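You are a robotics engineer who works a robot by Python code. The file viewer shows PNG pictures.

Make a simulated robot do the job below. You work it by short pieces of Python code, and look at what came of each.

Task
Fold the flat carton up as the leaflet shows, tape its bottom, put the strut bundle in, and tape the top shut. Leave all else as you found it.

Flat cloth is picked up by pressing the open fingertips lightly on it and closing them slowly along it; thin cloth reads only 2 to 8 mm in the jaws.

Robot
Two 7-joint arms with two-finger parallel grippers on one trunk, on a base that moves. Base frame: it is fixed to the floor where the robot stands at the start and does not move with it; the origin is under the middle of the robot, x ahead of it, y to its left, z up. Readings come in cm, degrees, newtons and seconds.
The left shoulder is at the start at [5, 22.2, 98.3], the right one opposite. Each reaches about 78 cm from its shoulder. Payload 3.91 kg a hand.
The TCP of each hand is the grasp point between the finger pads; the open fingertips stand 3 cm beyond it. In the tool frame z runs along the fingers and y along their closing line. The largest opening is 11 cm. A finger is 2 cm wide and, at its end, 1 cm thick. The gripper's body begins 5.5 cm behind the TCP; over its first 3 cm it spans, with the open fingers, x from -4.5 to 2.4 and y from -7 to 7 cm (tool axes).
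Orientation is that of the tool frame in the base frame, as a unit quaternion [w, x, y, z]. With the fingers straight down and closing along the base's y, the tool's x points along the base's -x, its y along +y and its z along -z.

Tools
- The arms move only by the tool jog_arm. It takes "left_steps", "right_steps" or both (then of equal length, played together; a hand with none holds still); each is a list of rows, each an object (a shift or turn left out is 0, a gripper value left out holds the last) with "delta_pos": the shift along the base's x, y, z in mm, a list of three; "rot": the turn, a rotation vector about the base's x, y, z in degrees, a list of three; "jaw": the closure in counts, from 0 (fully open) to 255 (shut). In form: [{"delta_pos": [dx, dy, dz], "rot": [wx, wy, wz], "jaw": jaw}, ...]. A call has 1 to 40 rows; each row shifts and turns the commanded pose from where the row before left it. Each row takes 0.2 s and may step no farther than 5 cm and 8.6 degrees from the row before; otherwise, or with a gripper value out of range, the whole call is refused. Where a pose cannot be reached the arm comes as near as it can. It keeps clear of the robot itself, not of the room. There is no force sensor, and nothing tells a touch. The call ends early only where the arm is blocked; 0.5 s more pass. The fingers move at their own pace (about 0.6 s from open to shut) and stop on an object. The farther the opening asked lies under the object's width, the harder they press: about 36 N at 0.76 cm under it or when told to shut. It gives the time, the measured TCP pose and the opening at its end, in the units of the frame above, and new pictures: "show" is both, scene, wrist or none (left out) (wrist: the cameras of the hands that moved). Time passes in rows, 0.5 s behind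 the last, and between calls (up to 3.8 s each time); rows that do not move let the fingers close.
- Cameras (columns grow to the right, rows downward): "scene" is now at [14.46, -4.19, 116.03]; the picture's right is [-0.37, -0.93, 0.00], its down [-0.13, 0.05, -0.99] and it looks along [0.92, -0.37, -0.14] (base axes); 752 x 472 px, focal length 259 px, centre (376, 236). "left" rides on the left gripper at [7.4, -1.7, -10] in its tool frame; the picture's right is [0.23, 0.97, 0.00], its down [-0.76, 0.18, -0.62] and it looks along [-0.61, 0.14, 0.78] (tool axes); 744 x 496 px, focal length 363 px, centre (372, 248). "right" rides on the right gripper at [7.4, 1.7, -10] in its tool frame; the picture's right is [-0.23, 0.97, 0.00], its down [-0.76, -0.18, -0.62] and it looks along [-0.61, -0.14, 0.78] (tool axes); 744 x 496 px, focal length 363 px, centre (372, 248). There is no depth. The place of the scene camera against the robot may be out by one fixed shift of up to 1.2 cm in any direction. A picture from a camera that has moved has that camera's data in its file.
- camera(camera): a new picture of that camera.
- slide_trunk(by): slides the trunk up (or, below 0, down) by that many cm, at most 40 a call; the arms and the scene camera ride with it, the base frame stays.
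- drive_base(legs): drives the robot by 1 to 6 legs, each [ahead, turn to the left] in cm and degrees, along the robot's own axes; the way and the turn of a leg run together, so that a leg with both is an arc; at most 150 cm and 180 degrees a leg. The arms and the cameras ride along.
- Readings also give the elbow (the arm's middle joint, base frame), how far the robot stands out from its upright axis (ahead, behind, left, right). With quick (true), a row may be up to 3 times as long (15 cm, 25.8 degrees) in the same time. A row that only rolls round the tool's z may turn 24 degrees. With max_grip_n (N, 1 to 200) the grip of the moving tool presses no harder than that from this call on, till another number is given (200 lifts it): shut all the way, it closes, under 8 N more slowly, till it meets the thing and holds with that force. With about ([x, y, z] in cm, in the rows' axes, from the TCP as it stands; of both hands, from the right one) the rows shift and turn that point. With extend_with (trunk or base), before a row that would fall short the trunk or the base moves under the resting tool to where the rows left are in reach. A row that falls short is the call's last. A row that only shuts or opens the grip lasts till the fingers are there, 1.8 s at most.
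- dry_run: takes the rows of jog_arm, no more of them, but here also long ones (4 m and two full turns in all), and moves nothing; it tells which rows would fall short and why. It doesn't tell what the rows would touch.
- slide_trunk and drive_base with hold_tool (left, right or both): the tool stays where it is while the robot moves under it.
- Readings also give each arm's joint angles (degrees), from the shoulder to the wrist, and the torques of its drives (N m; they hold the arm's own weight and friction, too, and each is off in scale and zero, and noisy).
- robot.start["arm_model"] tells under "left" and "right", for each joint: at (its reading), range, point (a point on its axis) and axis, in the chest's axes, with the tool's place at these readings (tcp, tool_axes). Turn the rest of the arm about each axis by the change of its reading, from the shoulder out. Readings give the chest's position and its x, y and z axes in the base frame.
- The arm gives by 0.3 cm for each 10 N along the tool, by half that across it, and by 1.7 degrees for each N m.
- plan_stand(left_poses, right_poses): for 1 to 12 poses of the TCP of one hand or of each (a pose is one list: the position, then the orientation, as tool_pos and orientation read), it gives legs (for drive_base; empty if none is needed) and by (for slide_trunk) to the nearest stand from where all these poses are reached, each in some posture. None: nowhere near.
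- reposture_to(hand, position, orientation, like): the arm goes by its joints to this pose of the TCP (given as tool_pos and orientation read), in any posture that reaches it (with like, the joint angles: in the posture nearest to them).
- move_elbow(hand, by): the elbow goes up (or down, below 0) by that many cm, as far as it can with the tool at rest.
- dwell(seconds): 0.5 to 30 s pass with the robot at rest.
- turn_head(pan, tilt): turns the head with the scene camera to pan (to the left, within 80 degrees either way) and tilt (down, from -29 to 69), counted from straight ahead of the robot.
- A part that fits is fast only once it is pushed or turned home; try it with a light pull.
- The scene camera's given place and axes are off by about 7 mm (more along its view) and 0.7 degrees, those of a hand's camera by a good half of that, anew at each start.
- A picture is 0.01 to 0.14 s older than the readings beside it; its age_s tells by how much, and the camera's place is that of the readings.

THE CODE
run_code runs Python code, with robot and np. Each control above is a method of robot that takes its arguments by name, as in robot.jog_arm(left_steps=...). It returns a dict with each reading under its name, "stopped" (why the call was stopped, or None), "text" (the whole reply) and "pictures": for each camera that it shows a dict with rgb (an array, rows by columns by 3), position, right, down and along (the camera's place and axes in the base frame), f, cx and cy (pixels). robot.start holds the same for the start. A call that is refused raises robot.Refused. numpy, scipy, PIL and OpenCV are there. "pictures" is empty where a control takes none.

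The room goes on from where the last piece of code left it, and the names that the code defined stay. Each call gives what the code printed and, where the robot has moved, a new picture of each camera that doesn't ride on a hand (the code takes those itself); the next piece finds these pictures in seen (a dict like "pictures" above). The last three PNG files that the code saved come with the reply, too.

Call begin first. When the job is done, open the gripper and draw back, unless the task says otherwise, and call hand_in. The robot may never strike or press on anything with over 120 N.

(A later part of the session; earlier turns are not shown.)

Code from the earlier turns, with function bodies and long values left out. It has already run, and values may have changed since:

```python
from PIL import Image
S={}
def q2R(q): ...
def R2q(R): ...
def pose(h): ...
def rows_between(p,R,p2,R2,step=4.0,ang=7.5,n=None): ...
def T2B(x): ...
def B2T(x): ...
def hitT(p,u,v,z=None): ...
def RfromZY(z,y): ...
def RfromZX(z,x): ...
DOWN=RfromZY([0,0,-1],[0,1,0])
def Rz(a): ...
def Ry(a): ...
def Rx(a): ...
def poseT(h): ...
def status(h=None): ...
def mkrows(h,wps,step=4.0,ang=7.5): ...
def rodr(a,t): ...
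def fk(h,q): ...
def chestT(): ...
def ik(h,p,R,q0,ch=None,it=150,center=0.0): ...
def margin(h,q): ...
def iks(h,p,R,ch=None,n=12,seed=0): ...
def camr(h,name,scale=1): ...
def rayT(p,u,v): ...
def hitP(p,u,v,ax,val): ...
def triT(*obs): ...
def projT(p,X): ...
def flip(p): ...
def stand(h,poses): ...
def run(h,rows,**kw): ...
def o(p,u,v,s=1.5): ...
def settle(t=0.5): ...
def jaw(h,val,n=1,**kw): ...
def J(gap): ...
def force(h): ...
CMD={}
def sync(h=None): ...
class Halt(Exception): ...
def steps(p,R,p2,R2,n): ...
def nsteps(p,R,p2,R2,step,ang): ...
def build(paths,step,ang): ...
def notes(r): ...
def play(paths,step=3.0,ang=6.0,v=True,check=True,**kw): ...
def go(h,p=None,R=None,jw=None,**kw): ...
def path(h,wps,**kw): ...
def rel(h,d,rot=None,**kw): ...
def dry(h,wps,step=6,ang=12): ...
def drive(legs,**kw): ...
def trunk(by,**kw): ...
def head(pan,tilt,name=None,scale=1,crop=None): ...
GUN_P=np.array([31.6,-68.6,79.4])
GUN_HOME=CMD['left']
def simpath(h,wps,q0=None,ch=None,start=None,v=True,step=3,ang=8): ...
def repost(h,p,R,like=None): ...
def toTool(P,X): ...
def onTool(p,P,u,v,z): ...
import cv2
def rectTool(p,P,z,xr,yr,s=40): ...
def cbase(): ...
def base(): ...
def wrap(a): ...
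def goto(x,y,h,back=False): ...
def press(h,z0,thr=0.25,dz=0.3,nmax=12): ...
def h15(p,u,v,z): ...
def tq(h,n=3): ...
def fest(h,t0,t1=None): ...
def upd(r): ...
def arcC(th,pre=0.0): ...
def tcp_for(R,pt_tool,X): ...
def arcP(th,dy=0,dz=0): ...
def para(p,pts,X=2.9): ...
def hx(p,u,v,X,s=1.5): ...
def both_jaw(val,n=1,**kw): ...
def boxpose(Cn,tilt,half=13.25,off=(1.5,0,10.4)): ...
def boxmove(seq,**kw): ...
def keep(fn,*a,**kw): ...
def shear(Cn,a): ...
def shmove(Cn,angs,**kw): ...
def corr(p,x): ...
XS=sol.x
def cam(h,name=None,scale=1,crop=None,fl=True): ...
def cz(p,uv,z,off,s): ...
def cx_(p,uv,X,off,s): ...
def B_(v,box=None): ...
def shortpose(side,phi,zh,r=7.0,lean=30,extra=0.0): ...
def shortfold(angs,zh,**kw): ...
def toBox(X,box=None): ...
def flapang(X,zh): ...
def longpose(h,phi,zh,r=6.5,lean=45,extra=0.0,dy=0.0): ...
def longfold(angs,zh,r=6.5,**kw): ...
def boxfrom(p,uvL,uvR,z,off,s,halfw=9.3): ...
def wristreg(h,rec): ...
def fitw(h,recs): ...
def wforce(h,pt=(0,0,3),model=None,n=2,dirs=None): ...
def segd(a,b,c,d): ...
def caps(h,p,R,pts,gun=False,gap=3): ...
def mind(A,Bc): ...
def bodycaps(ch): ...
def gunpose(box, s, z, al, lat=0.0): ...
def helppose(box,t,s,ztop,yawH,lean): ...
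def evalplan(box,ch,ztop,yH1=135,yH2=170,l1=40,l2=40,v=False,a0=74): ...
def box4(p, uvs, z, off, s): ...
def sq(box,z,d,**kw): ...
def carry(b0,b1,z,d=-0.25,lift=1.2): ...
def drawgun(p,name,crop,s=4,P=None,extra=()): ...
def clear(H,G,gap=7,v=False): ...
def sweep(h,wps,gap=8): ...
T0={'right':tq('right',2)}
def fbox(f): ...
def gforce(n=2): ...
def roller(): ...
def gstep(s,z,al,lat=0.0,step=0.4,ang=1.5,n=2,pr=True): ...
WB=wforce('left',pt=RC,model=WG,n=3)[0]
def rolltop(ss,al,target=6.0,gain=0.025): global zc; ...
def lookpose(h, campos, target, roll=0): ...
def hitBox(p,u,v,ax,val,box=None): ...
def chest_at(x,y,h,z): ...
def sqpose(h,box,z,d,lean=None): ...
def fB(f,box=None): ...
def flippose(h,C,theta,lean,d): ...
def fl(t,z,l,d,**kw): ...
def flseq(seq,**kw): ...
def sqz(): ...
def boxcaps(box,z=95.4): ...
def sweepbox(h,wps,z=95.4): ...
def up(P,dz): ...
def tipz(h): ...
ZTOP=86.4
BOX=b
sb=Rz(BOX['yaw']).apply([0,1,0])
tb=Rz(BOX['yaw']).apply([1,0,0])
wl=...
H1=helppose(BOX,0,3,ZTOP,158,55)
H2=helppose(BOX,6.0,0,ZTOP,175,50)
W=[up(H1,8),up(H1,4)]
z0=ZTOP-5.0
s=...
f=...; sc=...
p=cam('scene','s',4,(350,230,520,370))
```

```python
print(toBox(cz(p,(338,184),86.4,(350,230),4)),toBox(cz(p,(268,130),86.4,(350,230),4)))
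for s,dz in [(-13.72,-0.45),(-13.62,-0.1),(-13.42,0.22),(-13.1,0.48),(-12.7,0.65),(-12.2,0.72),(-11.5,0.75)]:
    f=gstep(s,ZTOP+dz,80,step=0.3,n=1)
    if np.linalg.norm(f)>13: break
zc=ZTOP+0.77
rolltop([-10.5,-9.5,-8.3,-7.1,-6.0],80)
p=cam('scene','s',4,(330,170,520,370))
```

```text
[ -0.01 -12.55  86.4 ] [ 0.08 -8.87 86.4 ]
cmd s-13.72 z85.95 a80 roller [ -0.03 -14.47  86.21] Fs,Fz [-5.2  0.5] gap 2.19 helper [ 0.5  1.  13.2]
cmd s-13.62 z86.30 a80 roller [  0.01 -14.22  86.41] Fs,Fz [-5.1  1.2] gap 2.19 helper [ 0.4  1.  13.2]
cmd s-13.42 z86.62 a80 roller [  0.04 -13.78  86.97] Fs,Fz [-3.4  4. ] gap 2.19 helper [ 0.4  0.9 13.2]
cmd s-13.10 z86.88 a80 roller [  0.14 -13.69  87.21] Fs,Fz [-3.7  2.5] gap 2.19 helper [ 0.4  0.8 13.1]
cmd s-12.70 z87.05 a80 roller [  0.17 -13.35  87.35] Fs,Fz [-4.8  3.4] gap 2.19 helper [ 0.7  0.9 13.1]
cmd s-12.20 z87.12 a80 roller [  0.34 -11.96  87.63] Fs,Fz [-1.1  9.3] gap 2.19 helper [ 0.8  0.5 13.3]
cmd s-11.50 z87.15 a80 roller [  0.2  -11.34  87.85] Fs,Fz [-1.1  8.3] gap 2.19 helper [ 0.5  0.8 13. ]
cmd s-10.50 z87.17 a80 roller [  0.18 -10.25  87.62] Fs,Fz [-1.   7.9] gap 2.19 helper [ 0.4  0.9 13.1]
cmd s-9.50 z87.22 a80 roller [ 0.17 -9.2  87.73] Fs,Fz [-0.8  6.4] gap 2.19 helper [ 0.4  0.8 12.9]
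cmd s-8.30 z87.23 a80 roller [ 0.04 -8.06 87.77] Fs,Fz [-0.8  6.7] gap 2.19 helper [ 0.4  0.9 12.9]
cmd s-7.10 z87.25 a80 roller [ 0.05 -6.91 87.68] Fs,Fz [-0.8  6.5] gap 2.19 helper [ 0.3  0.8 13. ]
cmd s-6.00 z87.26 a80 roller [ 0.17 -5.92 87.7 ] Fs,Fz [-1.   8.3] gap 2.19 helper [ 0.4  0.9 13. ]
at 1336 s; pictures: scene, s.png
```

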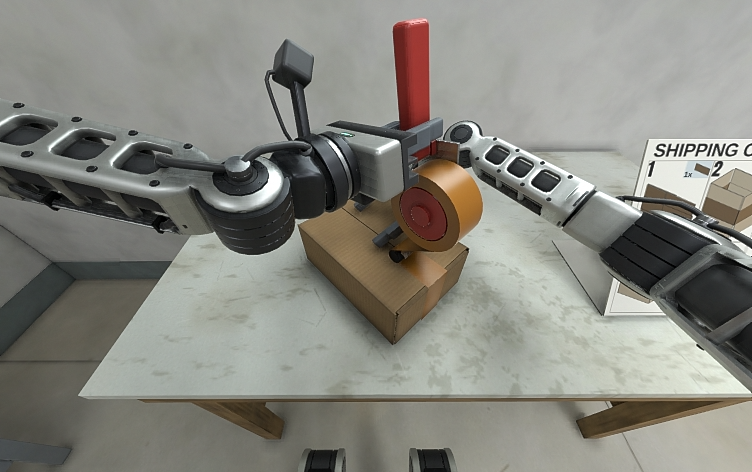

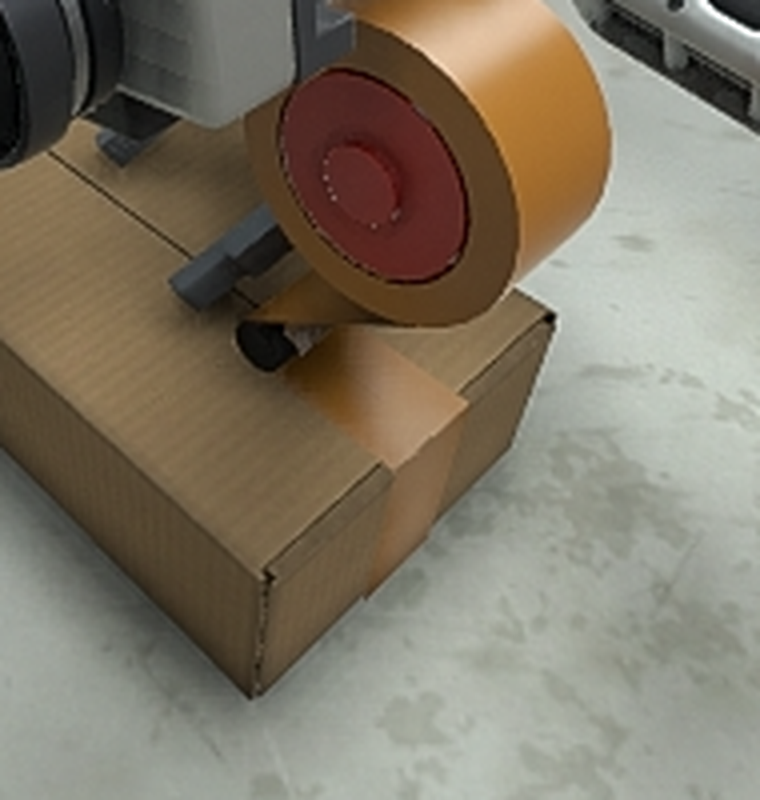

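```python
W=[up(H1,2.0),(H1[0]+tb*4+sb*0.5+[0,0,2.2],H1[1]),up(H2,2.2)]
sweep('right',W+[H2])
play({'right':W},step=0.8,ang=2.5)
T0['right']=tq('right',2)
for dz in (0.6,0.1,-0.2,-0.45,-0.6):
    go('right',*up(H2,dz),step=0.4,v=False); settle(); f=fbox(fest('right',T0['right'])); print(dz,f,tipz('right'))
    if f[2]>10: break
print(gforce(2),roller())
G=[(-6,zc,80),(-3,zc,72),(0,zc,65),(4,zc,57),(8,zc,48),(12.5,zc,38),(14.0,ZTOP-0.4,33),(14,ZTOP-6.2,30),(14,ZTOP-6.2,45),(14,ZTOP-6.2,58)]
sweep('left',[gunpose(BOX,*g) for g in G])
p=cam('scene','s',4,(300,150,520,370))
```

```text
ik err 0.00 lowest 86.4 other (np.float64(0.9), 'body', 'roll5') body (np.float64(21.4), 'fore', 'chest') leaf (np.float64(12.3), 'fore', 'left') q [  74.   14.  -67.   41.  114. -101.  -99.]
right p [ 26.9  -50.38  91.29] z [-0.46  0.61 -0.65] y [-0.8  -0.61 -0.  ] gap 9.45 q [74.6, 15.4, -64.1, 45.1, 113.9, -102.1, -94.9] elb [  8.73 -72.5  102.21]
0.6 [0.6 0.1 0.2] 87.13
0.1 [ 0.   0.3 -0.1] 86.6
-0.2 [ 0.9 -0.2  3.3] 86.58
-0.45 [ 0.7 -0.5  6. ] 86.52
-0.6 [ 0.7 -0.7  9. ] 86.52
[-0.72  8.93] [-0.05 -5.85 87.66]
ik err 0.00 lowest 78.3 other (np.float64(1.6), 'roller', 'f1') body (np.float64(10.9), 'fore', 'chest') leaf (np.float64(30.5), 'roll3', 'left') q [ 59.  48. -65.  87. -20.  13. -58.]
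at 1348 s; pictures: scene, s.png
```

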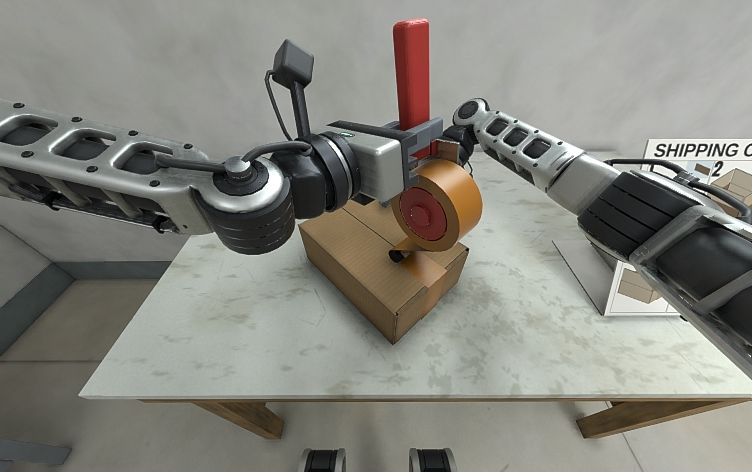

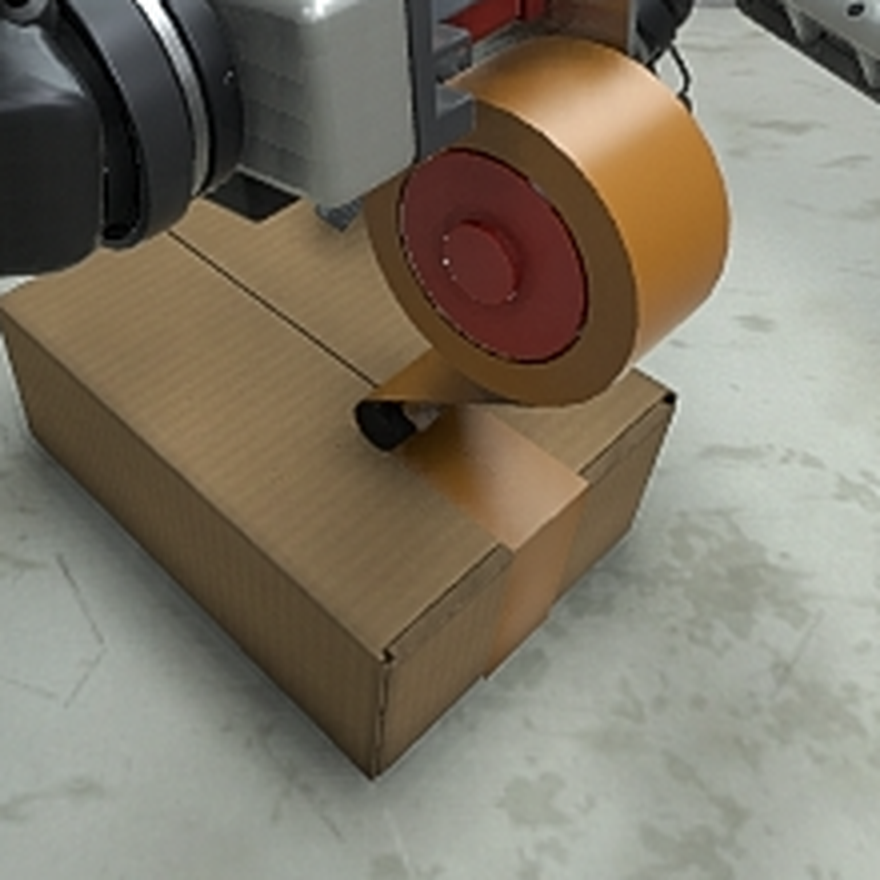

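```python
zc+=0.05
ss=np.arange(-4.5,12.1,1.5); al=np.interp(ss,[-6,-3,0,4,8,12.5],[80,72,65,57,48,38])
rolltop(ss,al,gain=0.012)
status('left')
p=cam('scene','s',3,(230,80,500,380))
```

```text
cmd s-4.50 z87.37 a76 roller [ 0.16 -4.37 87.69] Fs,Fz [-0.7  7.3] gap 2.19 helper [ 0.4 -0.9  8.9]
cmd s-3.00 z87.38 a72 roller [ 0.09 -2.93 87.68] Fs,Fz [-0.6  7.1] gap 2.19 helper [ 0.5 -0.8  8.7]
cmd s-1.50 z87.40 a68 roller [ 0.08 -1.23 87.76] Fs,Fz [-0.4  2.1] gap 2.19 helper [ 0.2 -1.2  9. ]
cmd s0.00 z87.35 a65 roller [ 0.2   0.11 87.65] Fs,Fz [-0.4  3.8] gap 2.19 helper [ 0.3 -0.9  8.8]
cmd s1.50 z87.32 a62 roller [ 0.13  1.55 87.69] Fs,Fz [-0.6  6.2] gap 2.19 helper [ 0.3 -0.8  8.8]
cmd s3.00 z87.33 a59 roller [-0.01  3.05 87.72] Fs,Fz [0.1 5.2] gap 2.19 helper [ 0.2 -1.1  8.9]
cmd s4.50 z87.32 a55 roller [ 0.02  4.52 87.65] Fs,Fz [-0.1  3.3] gap 2.19 helper [ 0.3 -1.   9. ]
cmd s6.00 z87.28 a52 roller [ 0.09  6.16 87.66] Fs,Fz [-0.7  3.6] gap 2.19 helper [ 0.5 -0.9  9.1]
cmd s7.50 z87.25 a49 roller [ 0.21  7.56 87.64] Fs,Fz [-0.1  5.3] gap 2.19 helper [ 0.4 -0.8  8.8]
cmd s9.00 z87.25 a45 roller [-0.01  9.08 87.64] Fs,Fz [0.6 4.7] gap 2.19 helper [ 0.3 -0.9  9. ]
cmd s10.50 z87.23 a42 roller [-0.02 10.62 87.56] Fs,Fz [1.2 7.4] gap 2.19 helper [ 0.5 -0.9  8.9]
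cmd s12.00 z87.25 a39 roller [ 0.02 12.12 87.58] Fs,Fz [-0.8  6.1] gap 2.19 helper [ 0.5 -1.   8.8]
left p [ 40.1  -27.12 102.36] z [ 0.68 -0.73  0.  ] y [-0.46 -0.42  0.78] gap 2.19 q [71.3, 48.4, -73.1, 79.4, -13.9, 17.8, -37.1] elb [  1.13  -0.88 102.54]
at 1378 s; pictures: scene, s.png
```

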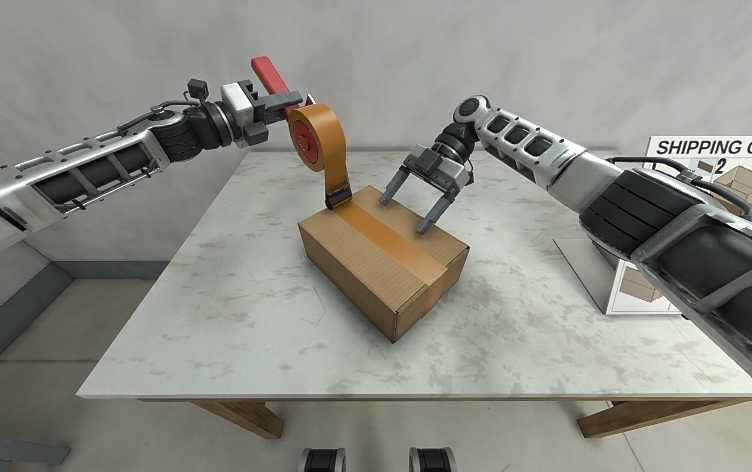

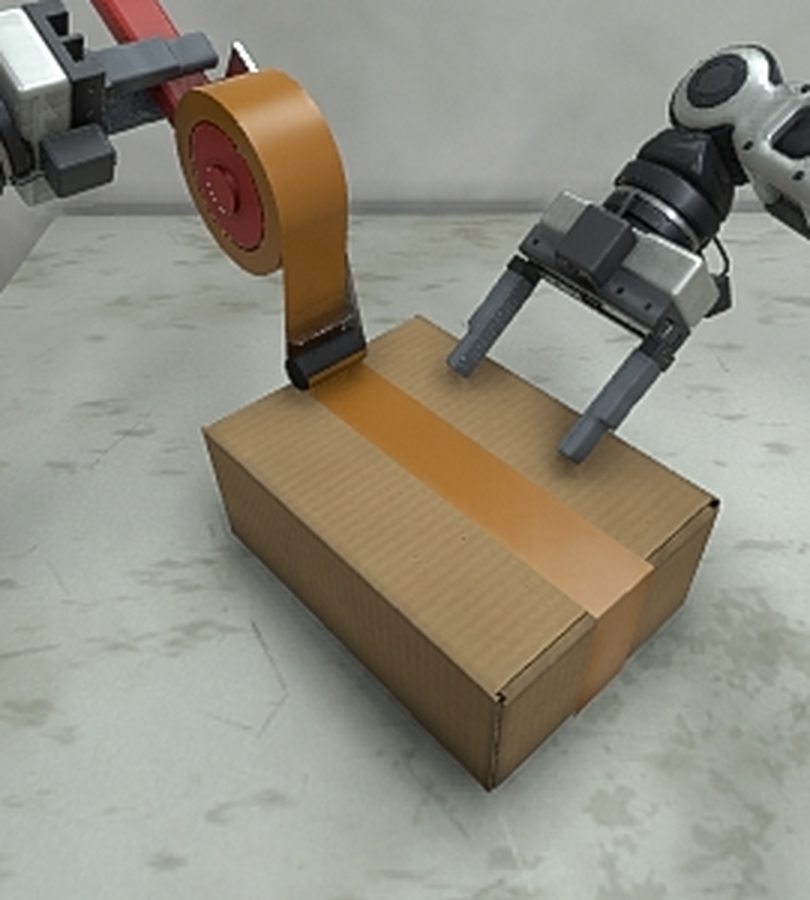

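```python
for s,dz,a in [(12.55,0,37),(12.9,-0.05,36),(13.2,-0.2,35),(13.5,-0.45,34),(13.72,-0.75,33),(13.8,-1.1,32),(13.8,-1.5,31)]:
    f=gstep(s,zc+dz,a,step=0.3)
    if np.linalg.norm(f)>13: break
sc=13.75
if np.linalg.norm(f)<13:
  for z in ZTOP-np.array([1.4,2.2,3.0,3.8,4.6,5.2,5.7,6.1]):
    f=gstep(sc,z,30,step=0.3,n=1); sc+=float(np.clip((f[0]-5)*0.06,-0.2,0.2))
    if np.linalg.norm(f)>13: break
print(sc)
p=cam('scene','s',3,(230,80,500,380))
```

```text
cmd s12.55 z87.25 a37 roller [ 0.07 12.68 87.69] Fs,Fz [1.1 6.4] gap 2.19 helper [ 0.4 -0.9  9. ]
cmd s12.90 z87.20 a36 roller [ 0.06 13.11 87.58] Fs,Fz [1.5 7. ] gap 2.19 helper [ 0.4 -0.7  8.9]
cmd s13.20 z87.05 a35 roller [ 0.04 13.91 87.01] Fs,Fz [4.1 5.3] gap 2.19 helper [ 0.2 -0.8  8.9]
cmd s13.50 z86.80 a34 roller [ 0.14 13.98 86.97] Fs,Fz [3.9 7.3] gap 2.19 helper [ 0.4 -0.8  9.1]
cmd s13.72 z86.50 a33 roller [ 0.16 14.6  85.91] Fs,Fz [ 2.5 -0.3] gap 2.19 helper [ 0.3 -0.9  9.2]
cmd s13.80 z86.15 a32 roller [ 0.02 14.55 85.75] Fs,Fz [2.8 0.2] gap 2.19 helper [ 0.4 -1.   9.4]
cmd s13.80 z85.75 a31 roller [ 0.19 14.59 85.44] Fs,Fz [3.  0.4] gap 2.19 helper [ 0.2 -0.9  9.2]
cmd s13.75 z85.00 a30 roller [ 0.01 14.52 84.6 ] Fs,Fz [3.  0.1] gap 2.19 helper [ 0.2 -0.8  9.3]
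cmd s13.63 z84.20 a30 roller [ 0.17 14.56 83.67] Fs,Fz [4.2 0.5] gap 2.19 helper [ 0.4 -0.8  9.5]
cmd s13.59 z83.40 a30 roller [ 0.01 14.53 82.84] Fs,Fz [4.4 0.7] gap 2.19 helper [ 0.4 -0.8  9.4]
cmd s13.55 z82.60 a30 roller [ 0.16 14.53 82.  ] Fs,Fz [4.9 0.6] gap 2.19 helper [ 0.5 -1.   9.5]
cmd s13.55 z81.80 a30 roller [ 0.07 14.55 81.1 ] Fs,Fz [4.5 0.7] gap 2.19 helper [ 0.4 -0.9  9.5]
cmd s13.52 z81.20 a30 roller [ 0.09 14.54 80.73] Fs,Fz [5.4 0.6] gap 2.19 helper [ 0.4 -1.   9.4]
cmd s13.54 z80.70 a30 roller [ 0.14 14.6  80.2 ] Fs,Fz [4.1 0.5] gap 2.19 helper [ 0.4 -1.   9.3]
cmd s13.48 z80.30 a30 roller [ 0.04 14.55 79.75] Fs,Fz [5.  0.5] gap 2.19 helper [ 0.3 -1.1  9.4]
13.481168778350938
at 1403 s; pictures: scene, s.png
```

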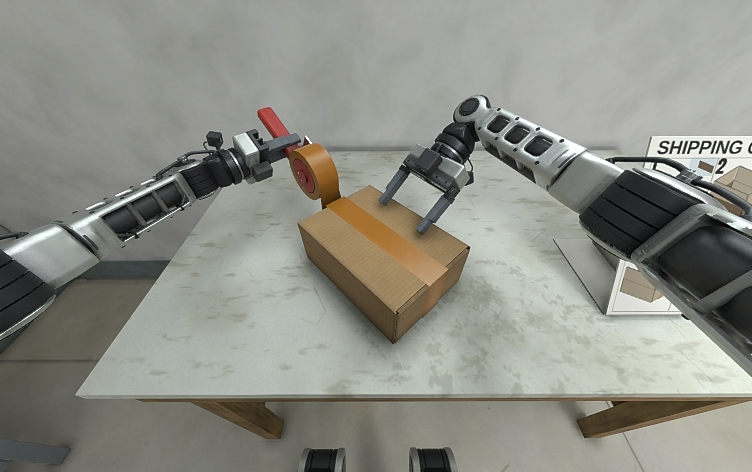

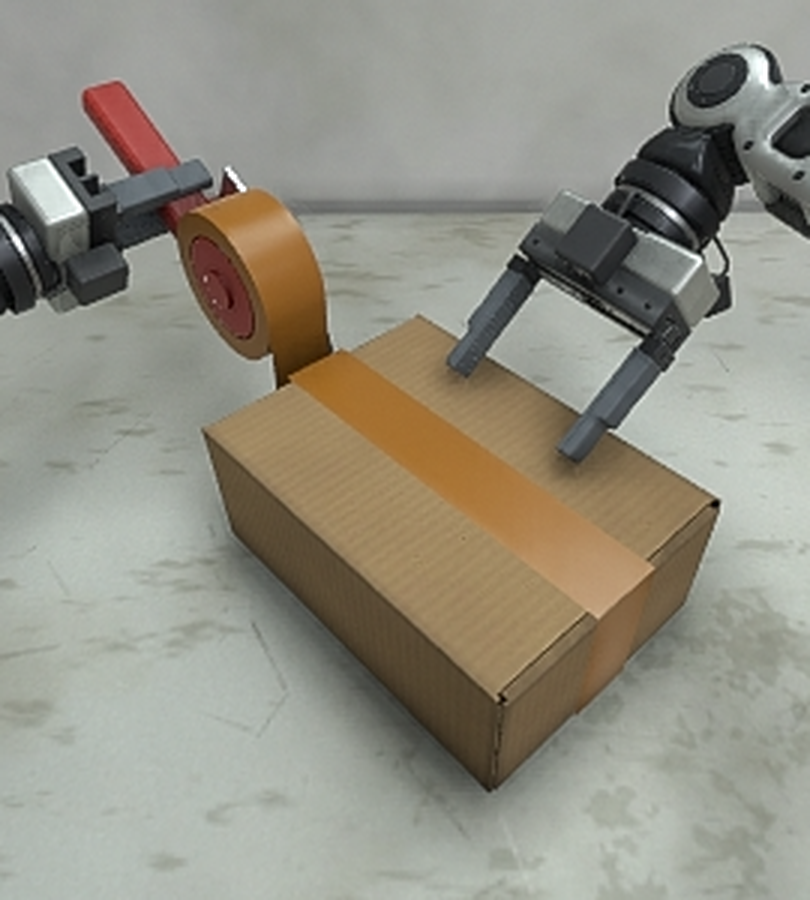

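```python
rel('right',[0,0,-0.2],v=False)
zq=80.3; sc=13.55
for a in [35,40,44,46,48,50,52,54,56]:
    f=gstep(sc,zq,a,step=0.3)
    if np.linalg.norm(f)>10: sc+=0.15
    if np.linalg.norm(f)>15: sc+=0.15
    if np.linalg.norm(f)>22: break
for s in (sc+0.6,15.4,16.5,18): f=gstep(s,zq,a,step=0.4,n=2)
f=gstep(20,zq+3,a,step=0.4,n=2)
p=cam('scene','s',6,(270,130,400,260))
```

```text
cmd s13.55 z80.30 a35 roller [-0.06 14.57 79.75] Fs,Fz [4.6 0.4] gap 2.19 helper [ 0.4 -1.4 12.5]
cmd s13.55 z80.30 a40 roller [ 0.08 14.56 79.9 ] Fs,Fz [ 3.2 -0.1] gap 2.19 helper [ 0.4 -1.3 12.4]
cmd s13.55 z80.30 a44 roller [ 0.22 14.54 79.81] Fs,Fz [ 3.1 -0.1] gap 2.19 helper [ 0.4 -1.3 12.4]
cmd s13.55 z80.30 a46 roller [ 0.12 14.52 79.85] Fs,Fz [3.5 0.9] gap 2.19 helper [ 0.4 -1.4 12.4]
cmd s13.55 z80.30 a48 roller [ 0.07 14.64 80.21] Fs,Fz [5.3 4. ] gap 2.19 helper [ 0.4 -1.4 12.3]
cmd s13.55 z80.30 a50 roller [ 0.08 14.72 80.15] Fs,Fz [7.5 6.4] gap 2.19 helper [ 0.4 -1.3 12.4]
cmd s13.55 z80.30 a52 roller [ 0.02 15.05 80.44] Fs,Fz [8.8 9. ] gap 2.19 helper [ 0.3 -1.4 12.5]
cmd s13.70 z80.30 a54 roller [ 0.02 15.26 80.24] Fs,Fz [8.5 9.3] gap 2.19 helper [ 0.6 -1.3 12.3]
cmd s13.85 z80.30 a56 roller [ 0.   15.29 80.45] Fs,Fz [ 9.5 12.3] gap 2.19 helper [ 0.5 -1.5 12.4]
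cmd s14.75 z80.30 a56 roller [ 0.   15.4  80.16] Fs,Fz [2. 4.] gap 2.19 helper [ 0.5 -1.4 12. ]
cmd s15.40 z80.30 a56 roller [-0.03 15.95 80.26] Fs,Fz [0.1 0.3] gap 2.19 helper [ 0.4 -1.4 12.3]
cmd s16.50 z80.30 a56 roller [ 0.09 16.73 80.5 ] Fs,Fz [-0.1  0.1] gap 2.19 helper [ 0.4 -1.4 12.3]
cmd s18.00 z80.30 a56 roller [ 0.02 18.27 80.42] Fs,Fz [0.1 0.3] gap 2.19 helper [ 0.3 -1.5 12.2]
cmd s20.00 z83.30 a56 roller [ 0.14 20.28 83.4 ] Fs,Fz [0.1 0.3] gap 2.19 helper [ 0.4 -1.4 12.3]
at 1433 s; pictures: scene, s.png
```

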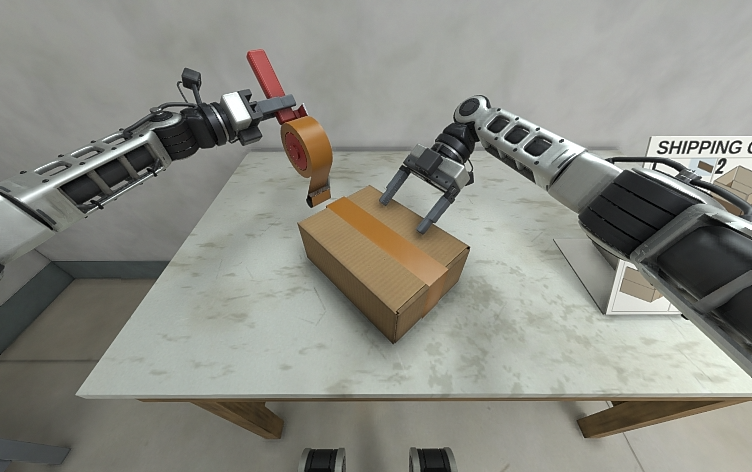

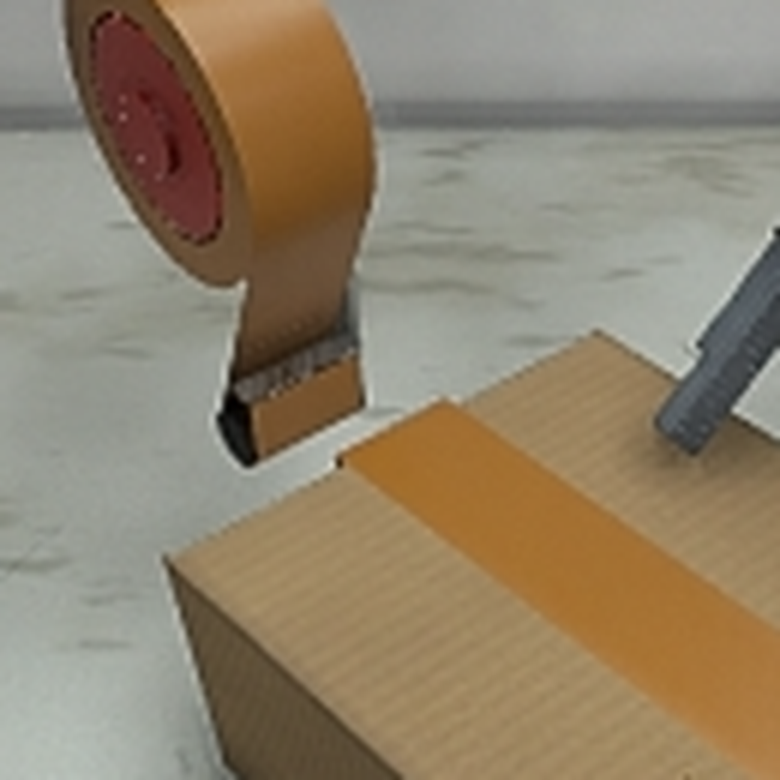

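```python
rel('right',[0,0,5],step=0.8,v=False); settle(1.0)
p=cam('scene','s0',3,(230,100,520,380))
wr=[(np.array([22,-60,104.]),Rz(100)*Ry(-50)*DOWN),(np.array([8,-62,110.]),Rz(60)*Ry(-42)*DOWN,0)]
sweep('right',wr); play({'right':wr},step=2,ang=5)
pl,Rl=CMD['left']
wl=[(pl+[-3,3,9],Rl),(np.array([30,-14,103.]),Rz(-20)*Ry(-30)*Rx(20)*DOWN),(np.array([28,-18,96.]),Rz(0)*DOWN)]
sweep('left',wl); play({'left':wl},step=2.2,ang=5)
print(S['stands out'])
p=cam('scene','s',3,(230,100,520,380))
```

```text
ik err 0.00 lowest 92.4 other (np.float64(12.6), 'f2', 'roll3') body (np.float64(14.2), 'body', 'chest') leaf (np.float64(8.7), 'fore', 'left') q [ 83.  75. -44. 134. 115. -77.   5.]
right p [  7.99 -61.96 110.15] z [ 0.34  0.57 -0.75] y [-0.86  0.5  -0.  ] gap 10.95 q [86.0, 76.4, -47.6, 134.5, 115.1, -75.5, 4.4] elb [-10.81 -94.92 110.3 ]
ik err 0.00 lowest 83.9 other (np.float64(29.3), 'roller', 'f2') body (np.float64(24.3), 'fore', 'chest') leaf (np.float64(46.2), 'roller', 'left') q [100.  43. -95.  79.  97. -93.  36.]
left p [ 28.33 -17.83  95.93] z [-0.   -0.01 -1.  ] y [ 0.    1.   -0.01] gap 2.19 q [87.7, 42.2, -75.2, 77.9, 85.7, -102.7, 35.0] elb [  4.15  -3.32 108.97]
[57.3, 29.3, 47.6, 57.5]
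at 1450 s; pictures: scene, s0.png, s.png
```

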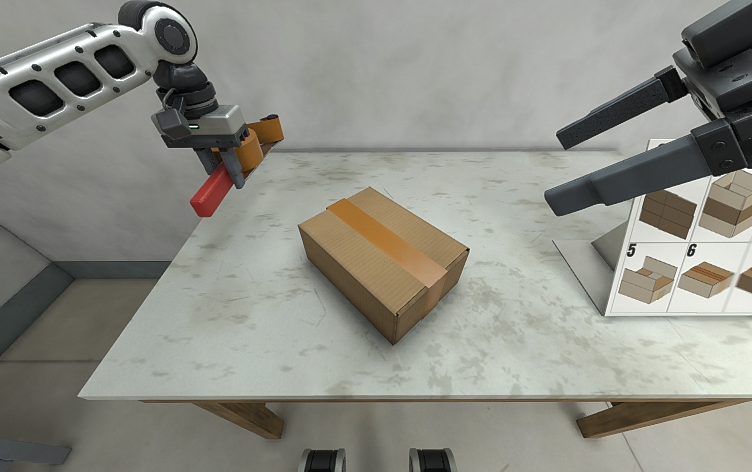

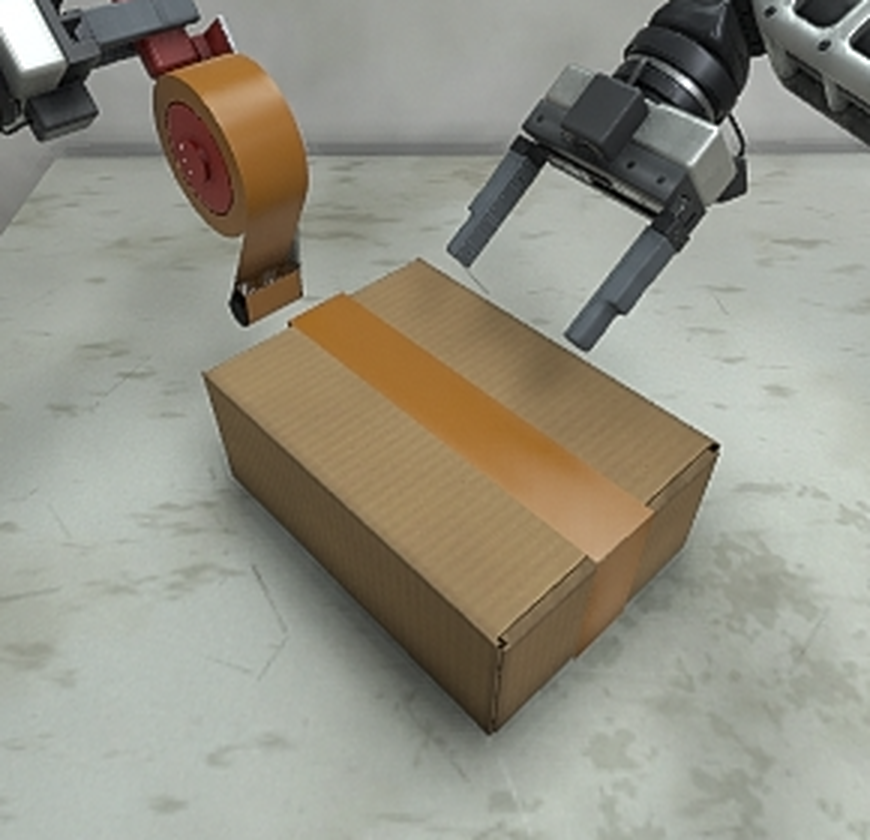

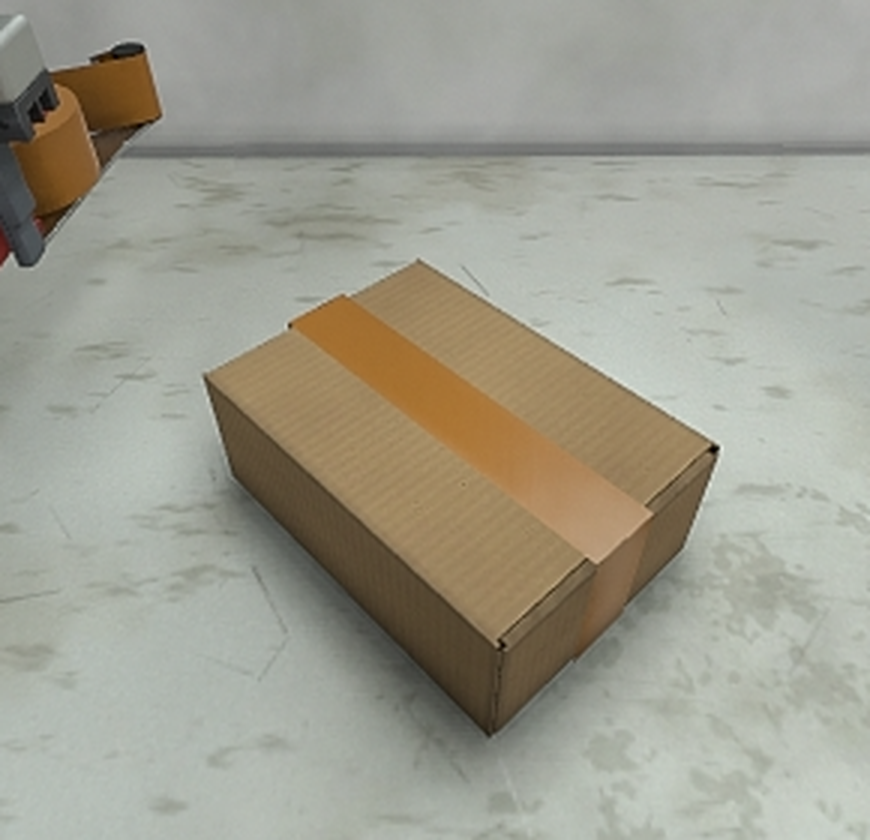

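```python
print(B2T(np.array([0,0,0.])))
drive([[-10,0]])
goto(-53,-60,0,back=True)
p=cam('scene','s0',1.5)
x,y,h=cbase(); drive([[float(-22.8-x),0]])
status(); p=cam('scene','s',2)
```

```text
[-132.19   15.89    0.  ]
base T -34.4 -44.1 head -0.3 chest z 109.2
base T -53.5 -59.8 head -1.1 chest z 109.2
base T -22.7 -60.4 head -1.3 chest z 109.2
left p [ 30.16 -35.35  96.04] z [-0.  0. -1.] y [0.02 1.   0.  ] gap 2.19 q [87.8, 42.2, -75.2, 78.1, 85.4, -102.9, 35.1] elb [  6.43 -20.43 108.95]
right p [  9.07 -79.   110.13] z [ 0.35  0.57 -0.75] y [-0.85  0.52 -0.  ] gap 10.95 q [88.2, 76.4, -49.5, 134.1, 115.7, -75.4, 4.2] elb [ -10.56 -111.59  110.33]
at 1461 s; pictures: scene, s0.png, s.png
```

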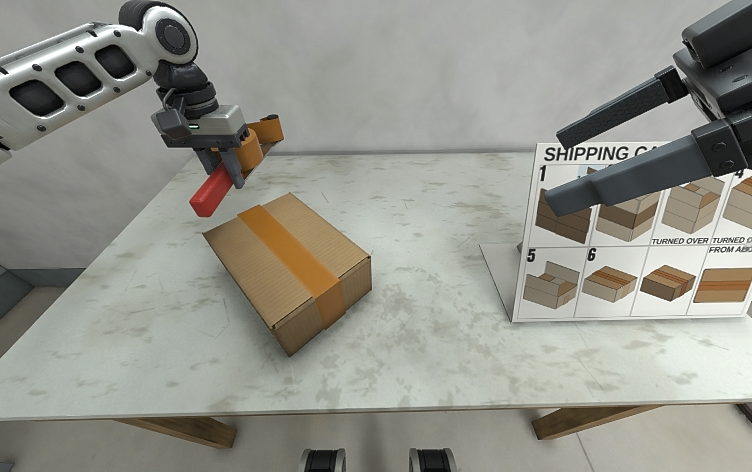

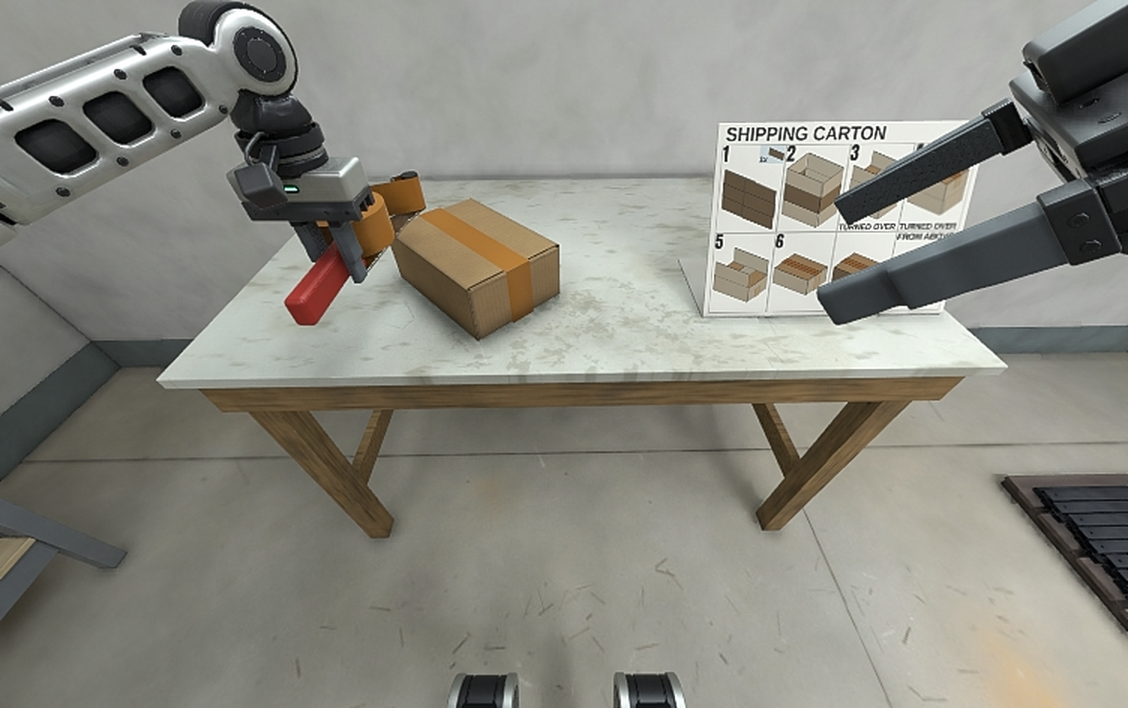

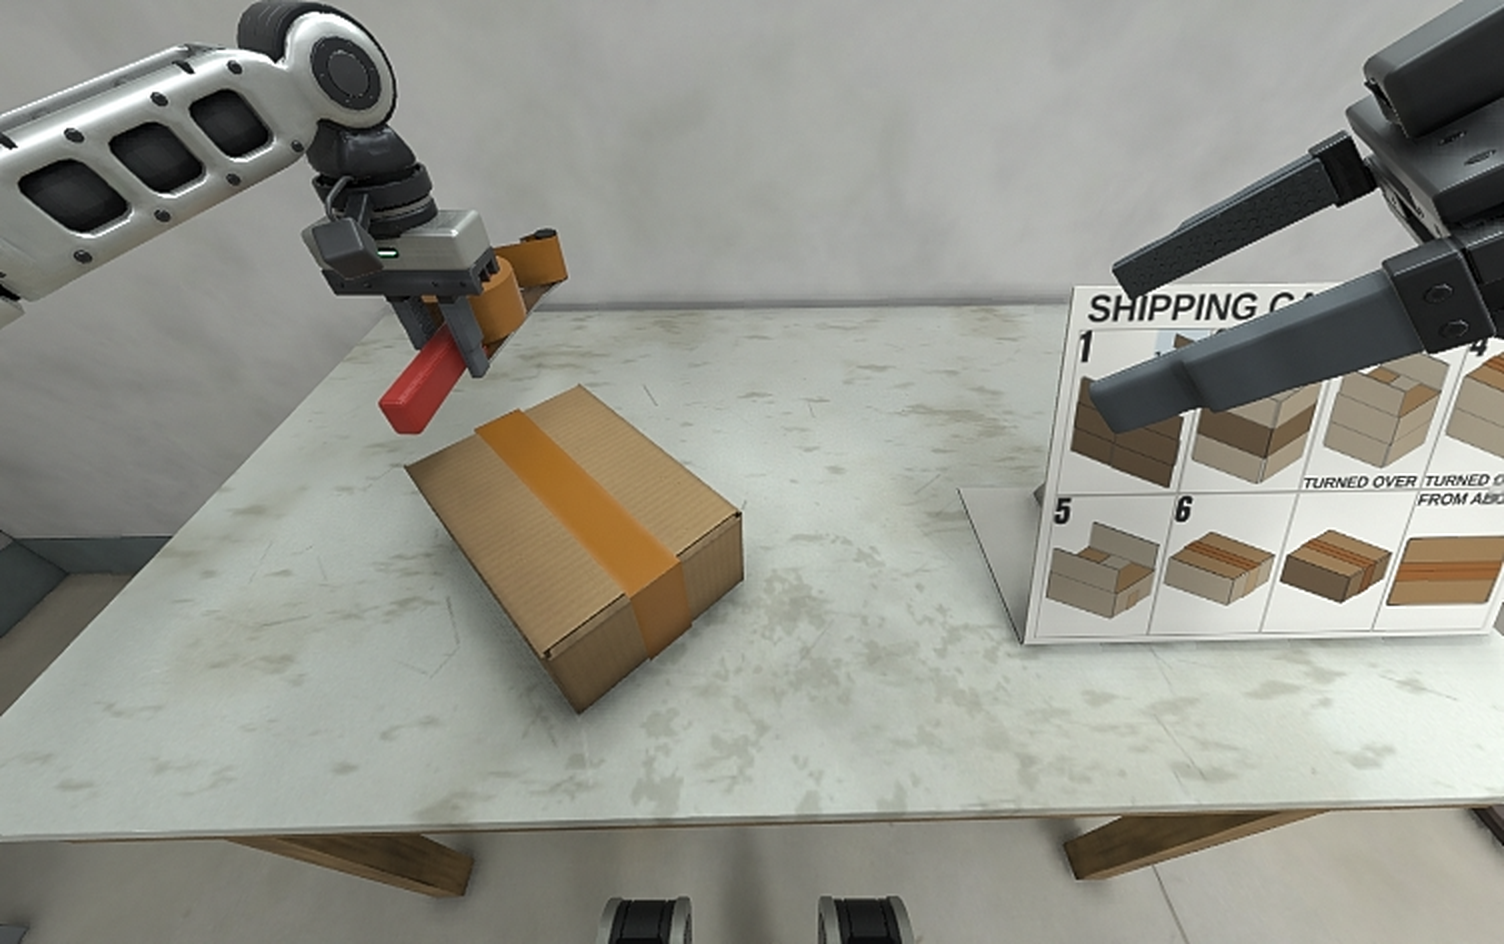

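```python
drive([[0,-11]]); trunk(-3.5)
HOME=np.array([34.1,-68.1,79.5]); RH=Rz(11.4)*DOWN
wl=[(np.array([33,-55,95.]),Rz(5)*DOWN),(np.array([34.1,-68.1,92.]),RH),(HOME+[0,0,2.5],RH)]
sweep('left',wl); sweepbox('left',wl+[(HOME,RH)],86.5); simpath('left',wl+[(HOME,RH)]); status()
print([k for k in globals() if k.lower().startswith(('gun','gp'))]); print(GUN_P)
```

```text
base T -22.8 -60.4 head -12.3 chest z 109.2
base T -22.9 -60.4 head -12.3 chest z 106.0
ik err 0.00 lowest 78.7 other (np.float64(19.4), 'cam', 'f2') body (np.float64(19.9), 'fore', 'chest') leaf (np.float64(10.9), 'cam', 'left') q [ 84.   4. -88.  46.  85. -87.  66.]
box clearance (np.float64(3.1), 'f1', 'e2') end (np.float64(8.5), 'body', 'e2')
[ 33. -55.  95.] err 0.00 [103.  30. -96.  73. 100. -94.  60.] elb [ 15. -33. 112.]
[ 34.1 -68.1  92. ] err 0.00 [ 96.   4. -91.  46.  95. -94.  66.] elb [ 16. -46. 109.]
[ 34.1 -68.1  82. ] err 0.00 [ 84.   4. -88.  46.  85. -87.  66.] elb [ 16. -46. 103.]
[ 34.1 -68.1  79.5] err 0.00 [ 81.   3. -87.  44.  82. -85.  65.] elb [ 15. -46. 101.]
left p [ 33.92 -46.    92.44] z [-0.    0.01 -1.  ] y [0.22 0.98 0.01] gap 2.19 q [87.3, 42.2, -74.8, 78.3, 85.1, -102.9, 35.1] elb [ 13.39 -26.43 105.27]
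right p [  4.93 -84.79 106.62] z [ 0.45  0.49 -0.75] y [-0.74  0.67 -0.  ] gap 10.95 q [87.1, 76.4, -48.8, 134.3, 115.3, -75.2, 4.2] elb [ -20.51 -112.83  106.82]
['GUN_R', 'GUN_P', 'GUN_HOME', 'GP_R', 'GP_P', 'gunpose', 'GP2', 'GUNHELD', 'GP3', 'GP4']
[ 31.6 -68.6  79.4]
at 1464 s; pictures: scene
```

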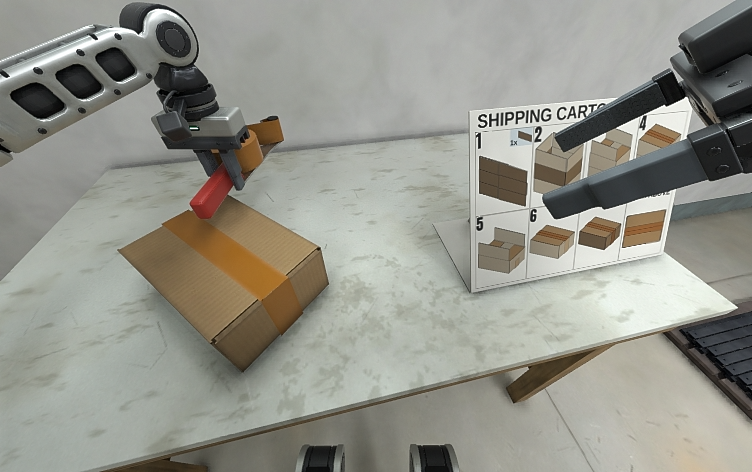

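```python
play({'left':wl},step=1.5,ang=4)
t0=tq('left',2)
for z in [80.6,80.1,79.8,79.6,79.45,79.3]:
    go('left',[34.1,-68.1,z],RH,step=0.5,v=False); settle(); f=fest('left',t0); print(z,poseT('left')[0],np.round(f,1))
    if f[2]>4: break
print(jaw('left',J(7))); GUNHELD=False; settle()
go('left',[33.5,-68.1,93],RH,step=1.3)
pl_=cam('left','l',1.5); p=cam('scene','s',2)
print(GUN_HOME)
```

```text
left p [ 34.13 -68.06  82.18] z [ 0.  0. -1.] y [-0.19  0.98 -0.  ] gap 2.19 q [81.0, 4.5, -79.9, 47.3, 76.9, -90.5, 65.4] elb [ 15.62 -46.04 101.26]
80.6 [ 34.06 -67.87  80.75] [0.  0.  0.2]
80.1 [ 34.05 -68.07  80.3 ] [-0. -0.  0.]
79.8 [ 34.04 -68.1   79.99] [-0.2  0.3  0.1]
79.6 [ 34.1  -67.95  79.85] [-0.1 -0.1  0.7]
79.45 [ 34.11 -67.93  79.53] [ 0.2 -0.   0.1]
79.3 [ 34.08 -67.97  79.57] [0.3 0.1 1.3]
6.98
left p [ 33.69 -68.07  93.11] z [ 0.  0. -1.] y [-0.2   0.98 -0.  ] gap 6.98 q [91.2, 4.1, -75.8, 47.9, 81.1, -101.2, 66.8] elb [ 15.86 -45.96 106.71]
(array([ 31.6, -68.6,  79.4]), Rotation.from_matrix(array([[-0.98, -0.2 ,  0.  ],
                            [-0.2 ,  0.98,  0.  ],
                            [-0.  ,  0.  , -1.  ]])))
at 1482 s; pictures: scene, l.png, s.png
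```

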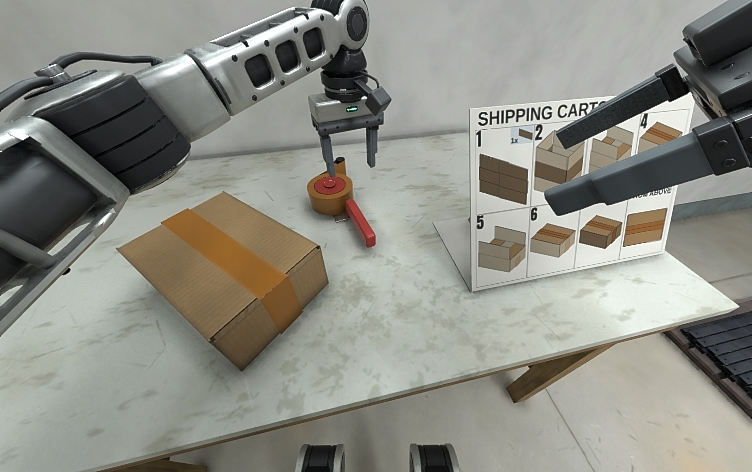

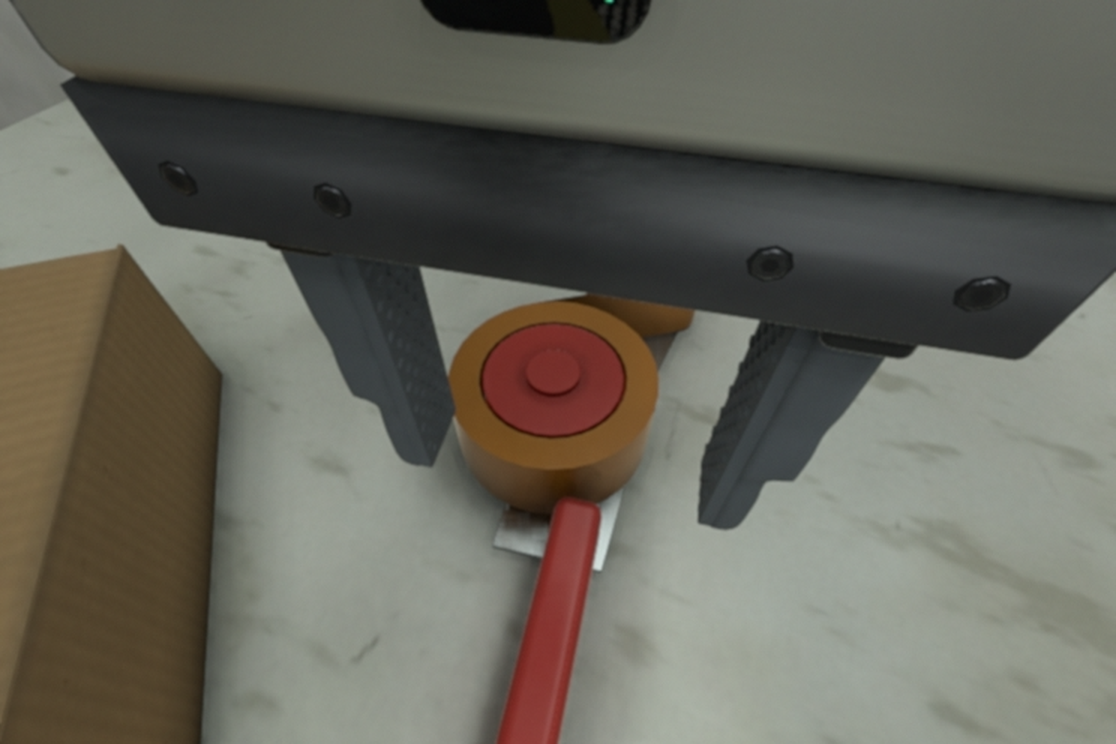

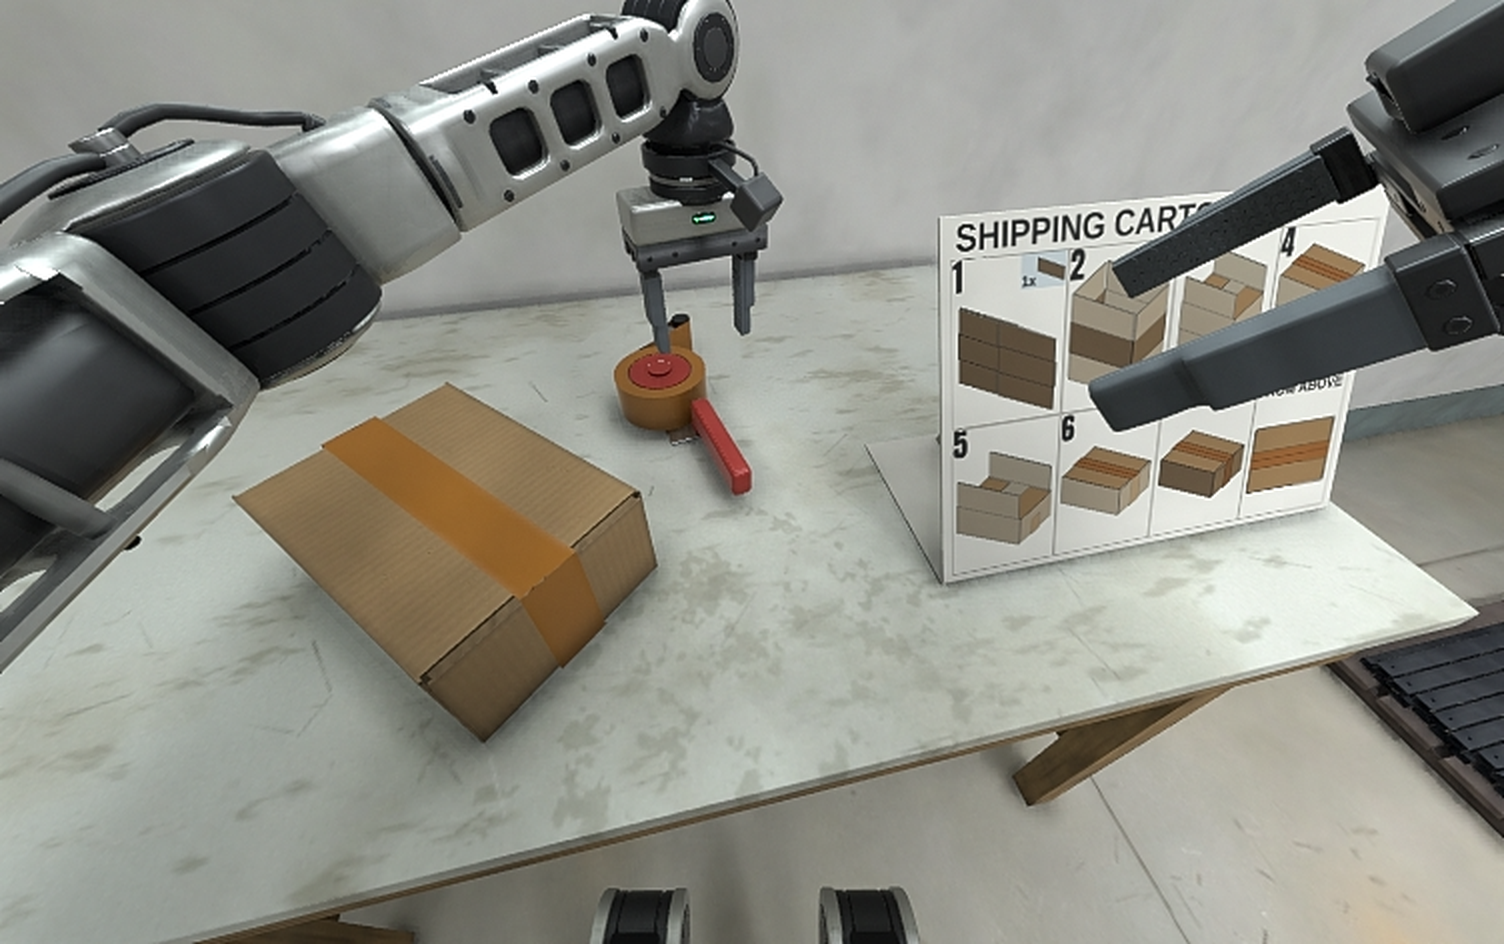

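```python
hub=hitT(p,658/2,365/2,81.6); hend=hitT(p,741/2,474/2,80.6); hfr=hitT(p,700/2,403/2,80.6); print(hub,hend,hfr)
lf=[hitT(p,945/2,584/2),hitT(p,864/2,447/2)]; print(lf)
p0=corr(robot.start['pictures']['scene'],XS)
uv=np.array([projT(p0,X) for X in [hub,hend,hfr]+lf]); print(uv)
x0,y0=(uv.min(0)-[25,45]).astype(int); x1,y1=(uv.max(0)+[35,20]).astype(int)
im=np.array(Image.fromarray(p0['rgb']).crop((x0,y0,x1,y1)).resize(((x1-x0)*9,(y1-y0)*9),Image.BICUBIC))
for u in uv: cv2.circle(im,(int((u[0]-x0)*9),int((u[1]-y0)*9)),4,(0,255,0),-1)
Image.fromarray(im).save('start.png')
P=lookpose('left',B_((-13,29,96)),B_((6,19,82)),-150)
W=[(np.array([33,-45,98.]),Rz(-20)*Ry(-10)*DOWN,J(0.8)),P]
print(P[0],toBox(P[0])); sweep('left',W); sweepbox('left',W,86.5)
```

```text
[ 43.34 -63.5   81.6 ] [ 24.31 -69.63  80.6 ] [ 36.25 -67.41  80.6 ]
[array([ 11.1 , -85.62,  75.93]), array([ 29.96, -85.18,  75.93])]
[[360.04 246.04]
 [381.04 251.49]
 [369.63 248.64]
 [413.33 259.9 ]
 [396.6  254.28]]
[ 37.18 -25.54  88.87] [-3.82 24.26 88.87]
ik err 0.00 lowest 84.6 other (np.float64(21.2), 'cam', 'f2') body (np.float64(22.2), 'fore', 'chest') leaf (np.float64(13.2), 'body', 'left') q [ 79.  69. -72.  71.  96. -80. -85.]
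box clearance (np.float64(2.0), 'f2', 'e1') end (np.float64(6.7), 'f2', 'e1')
at 1482 s; pictures: start.png
```

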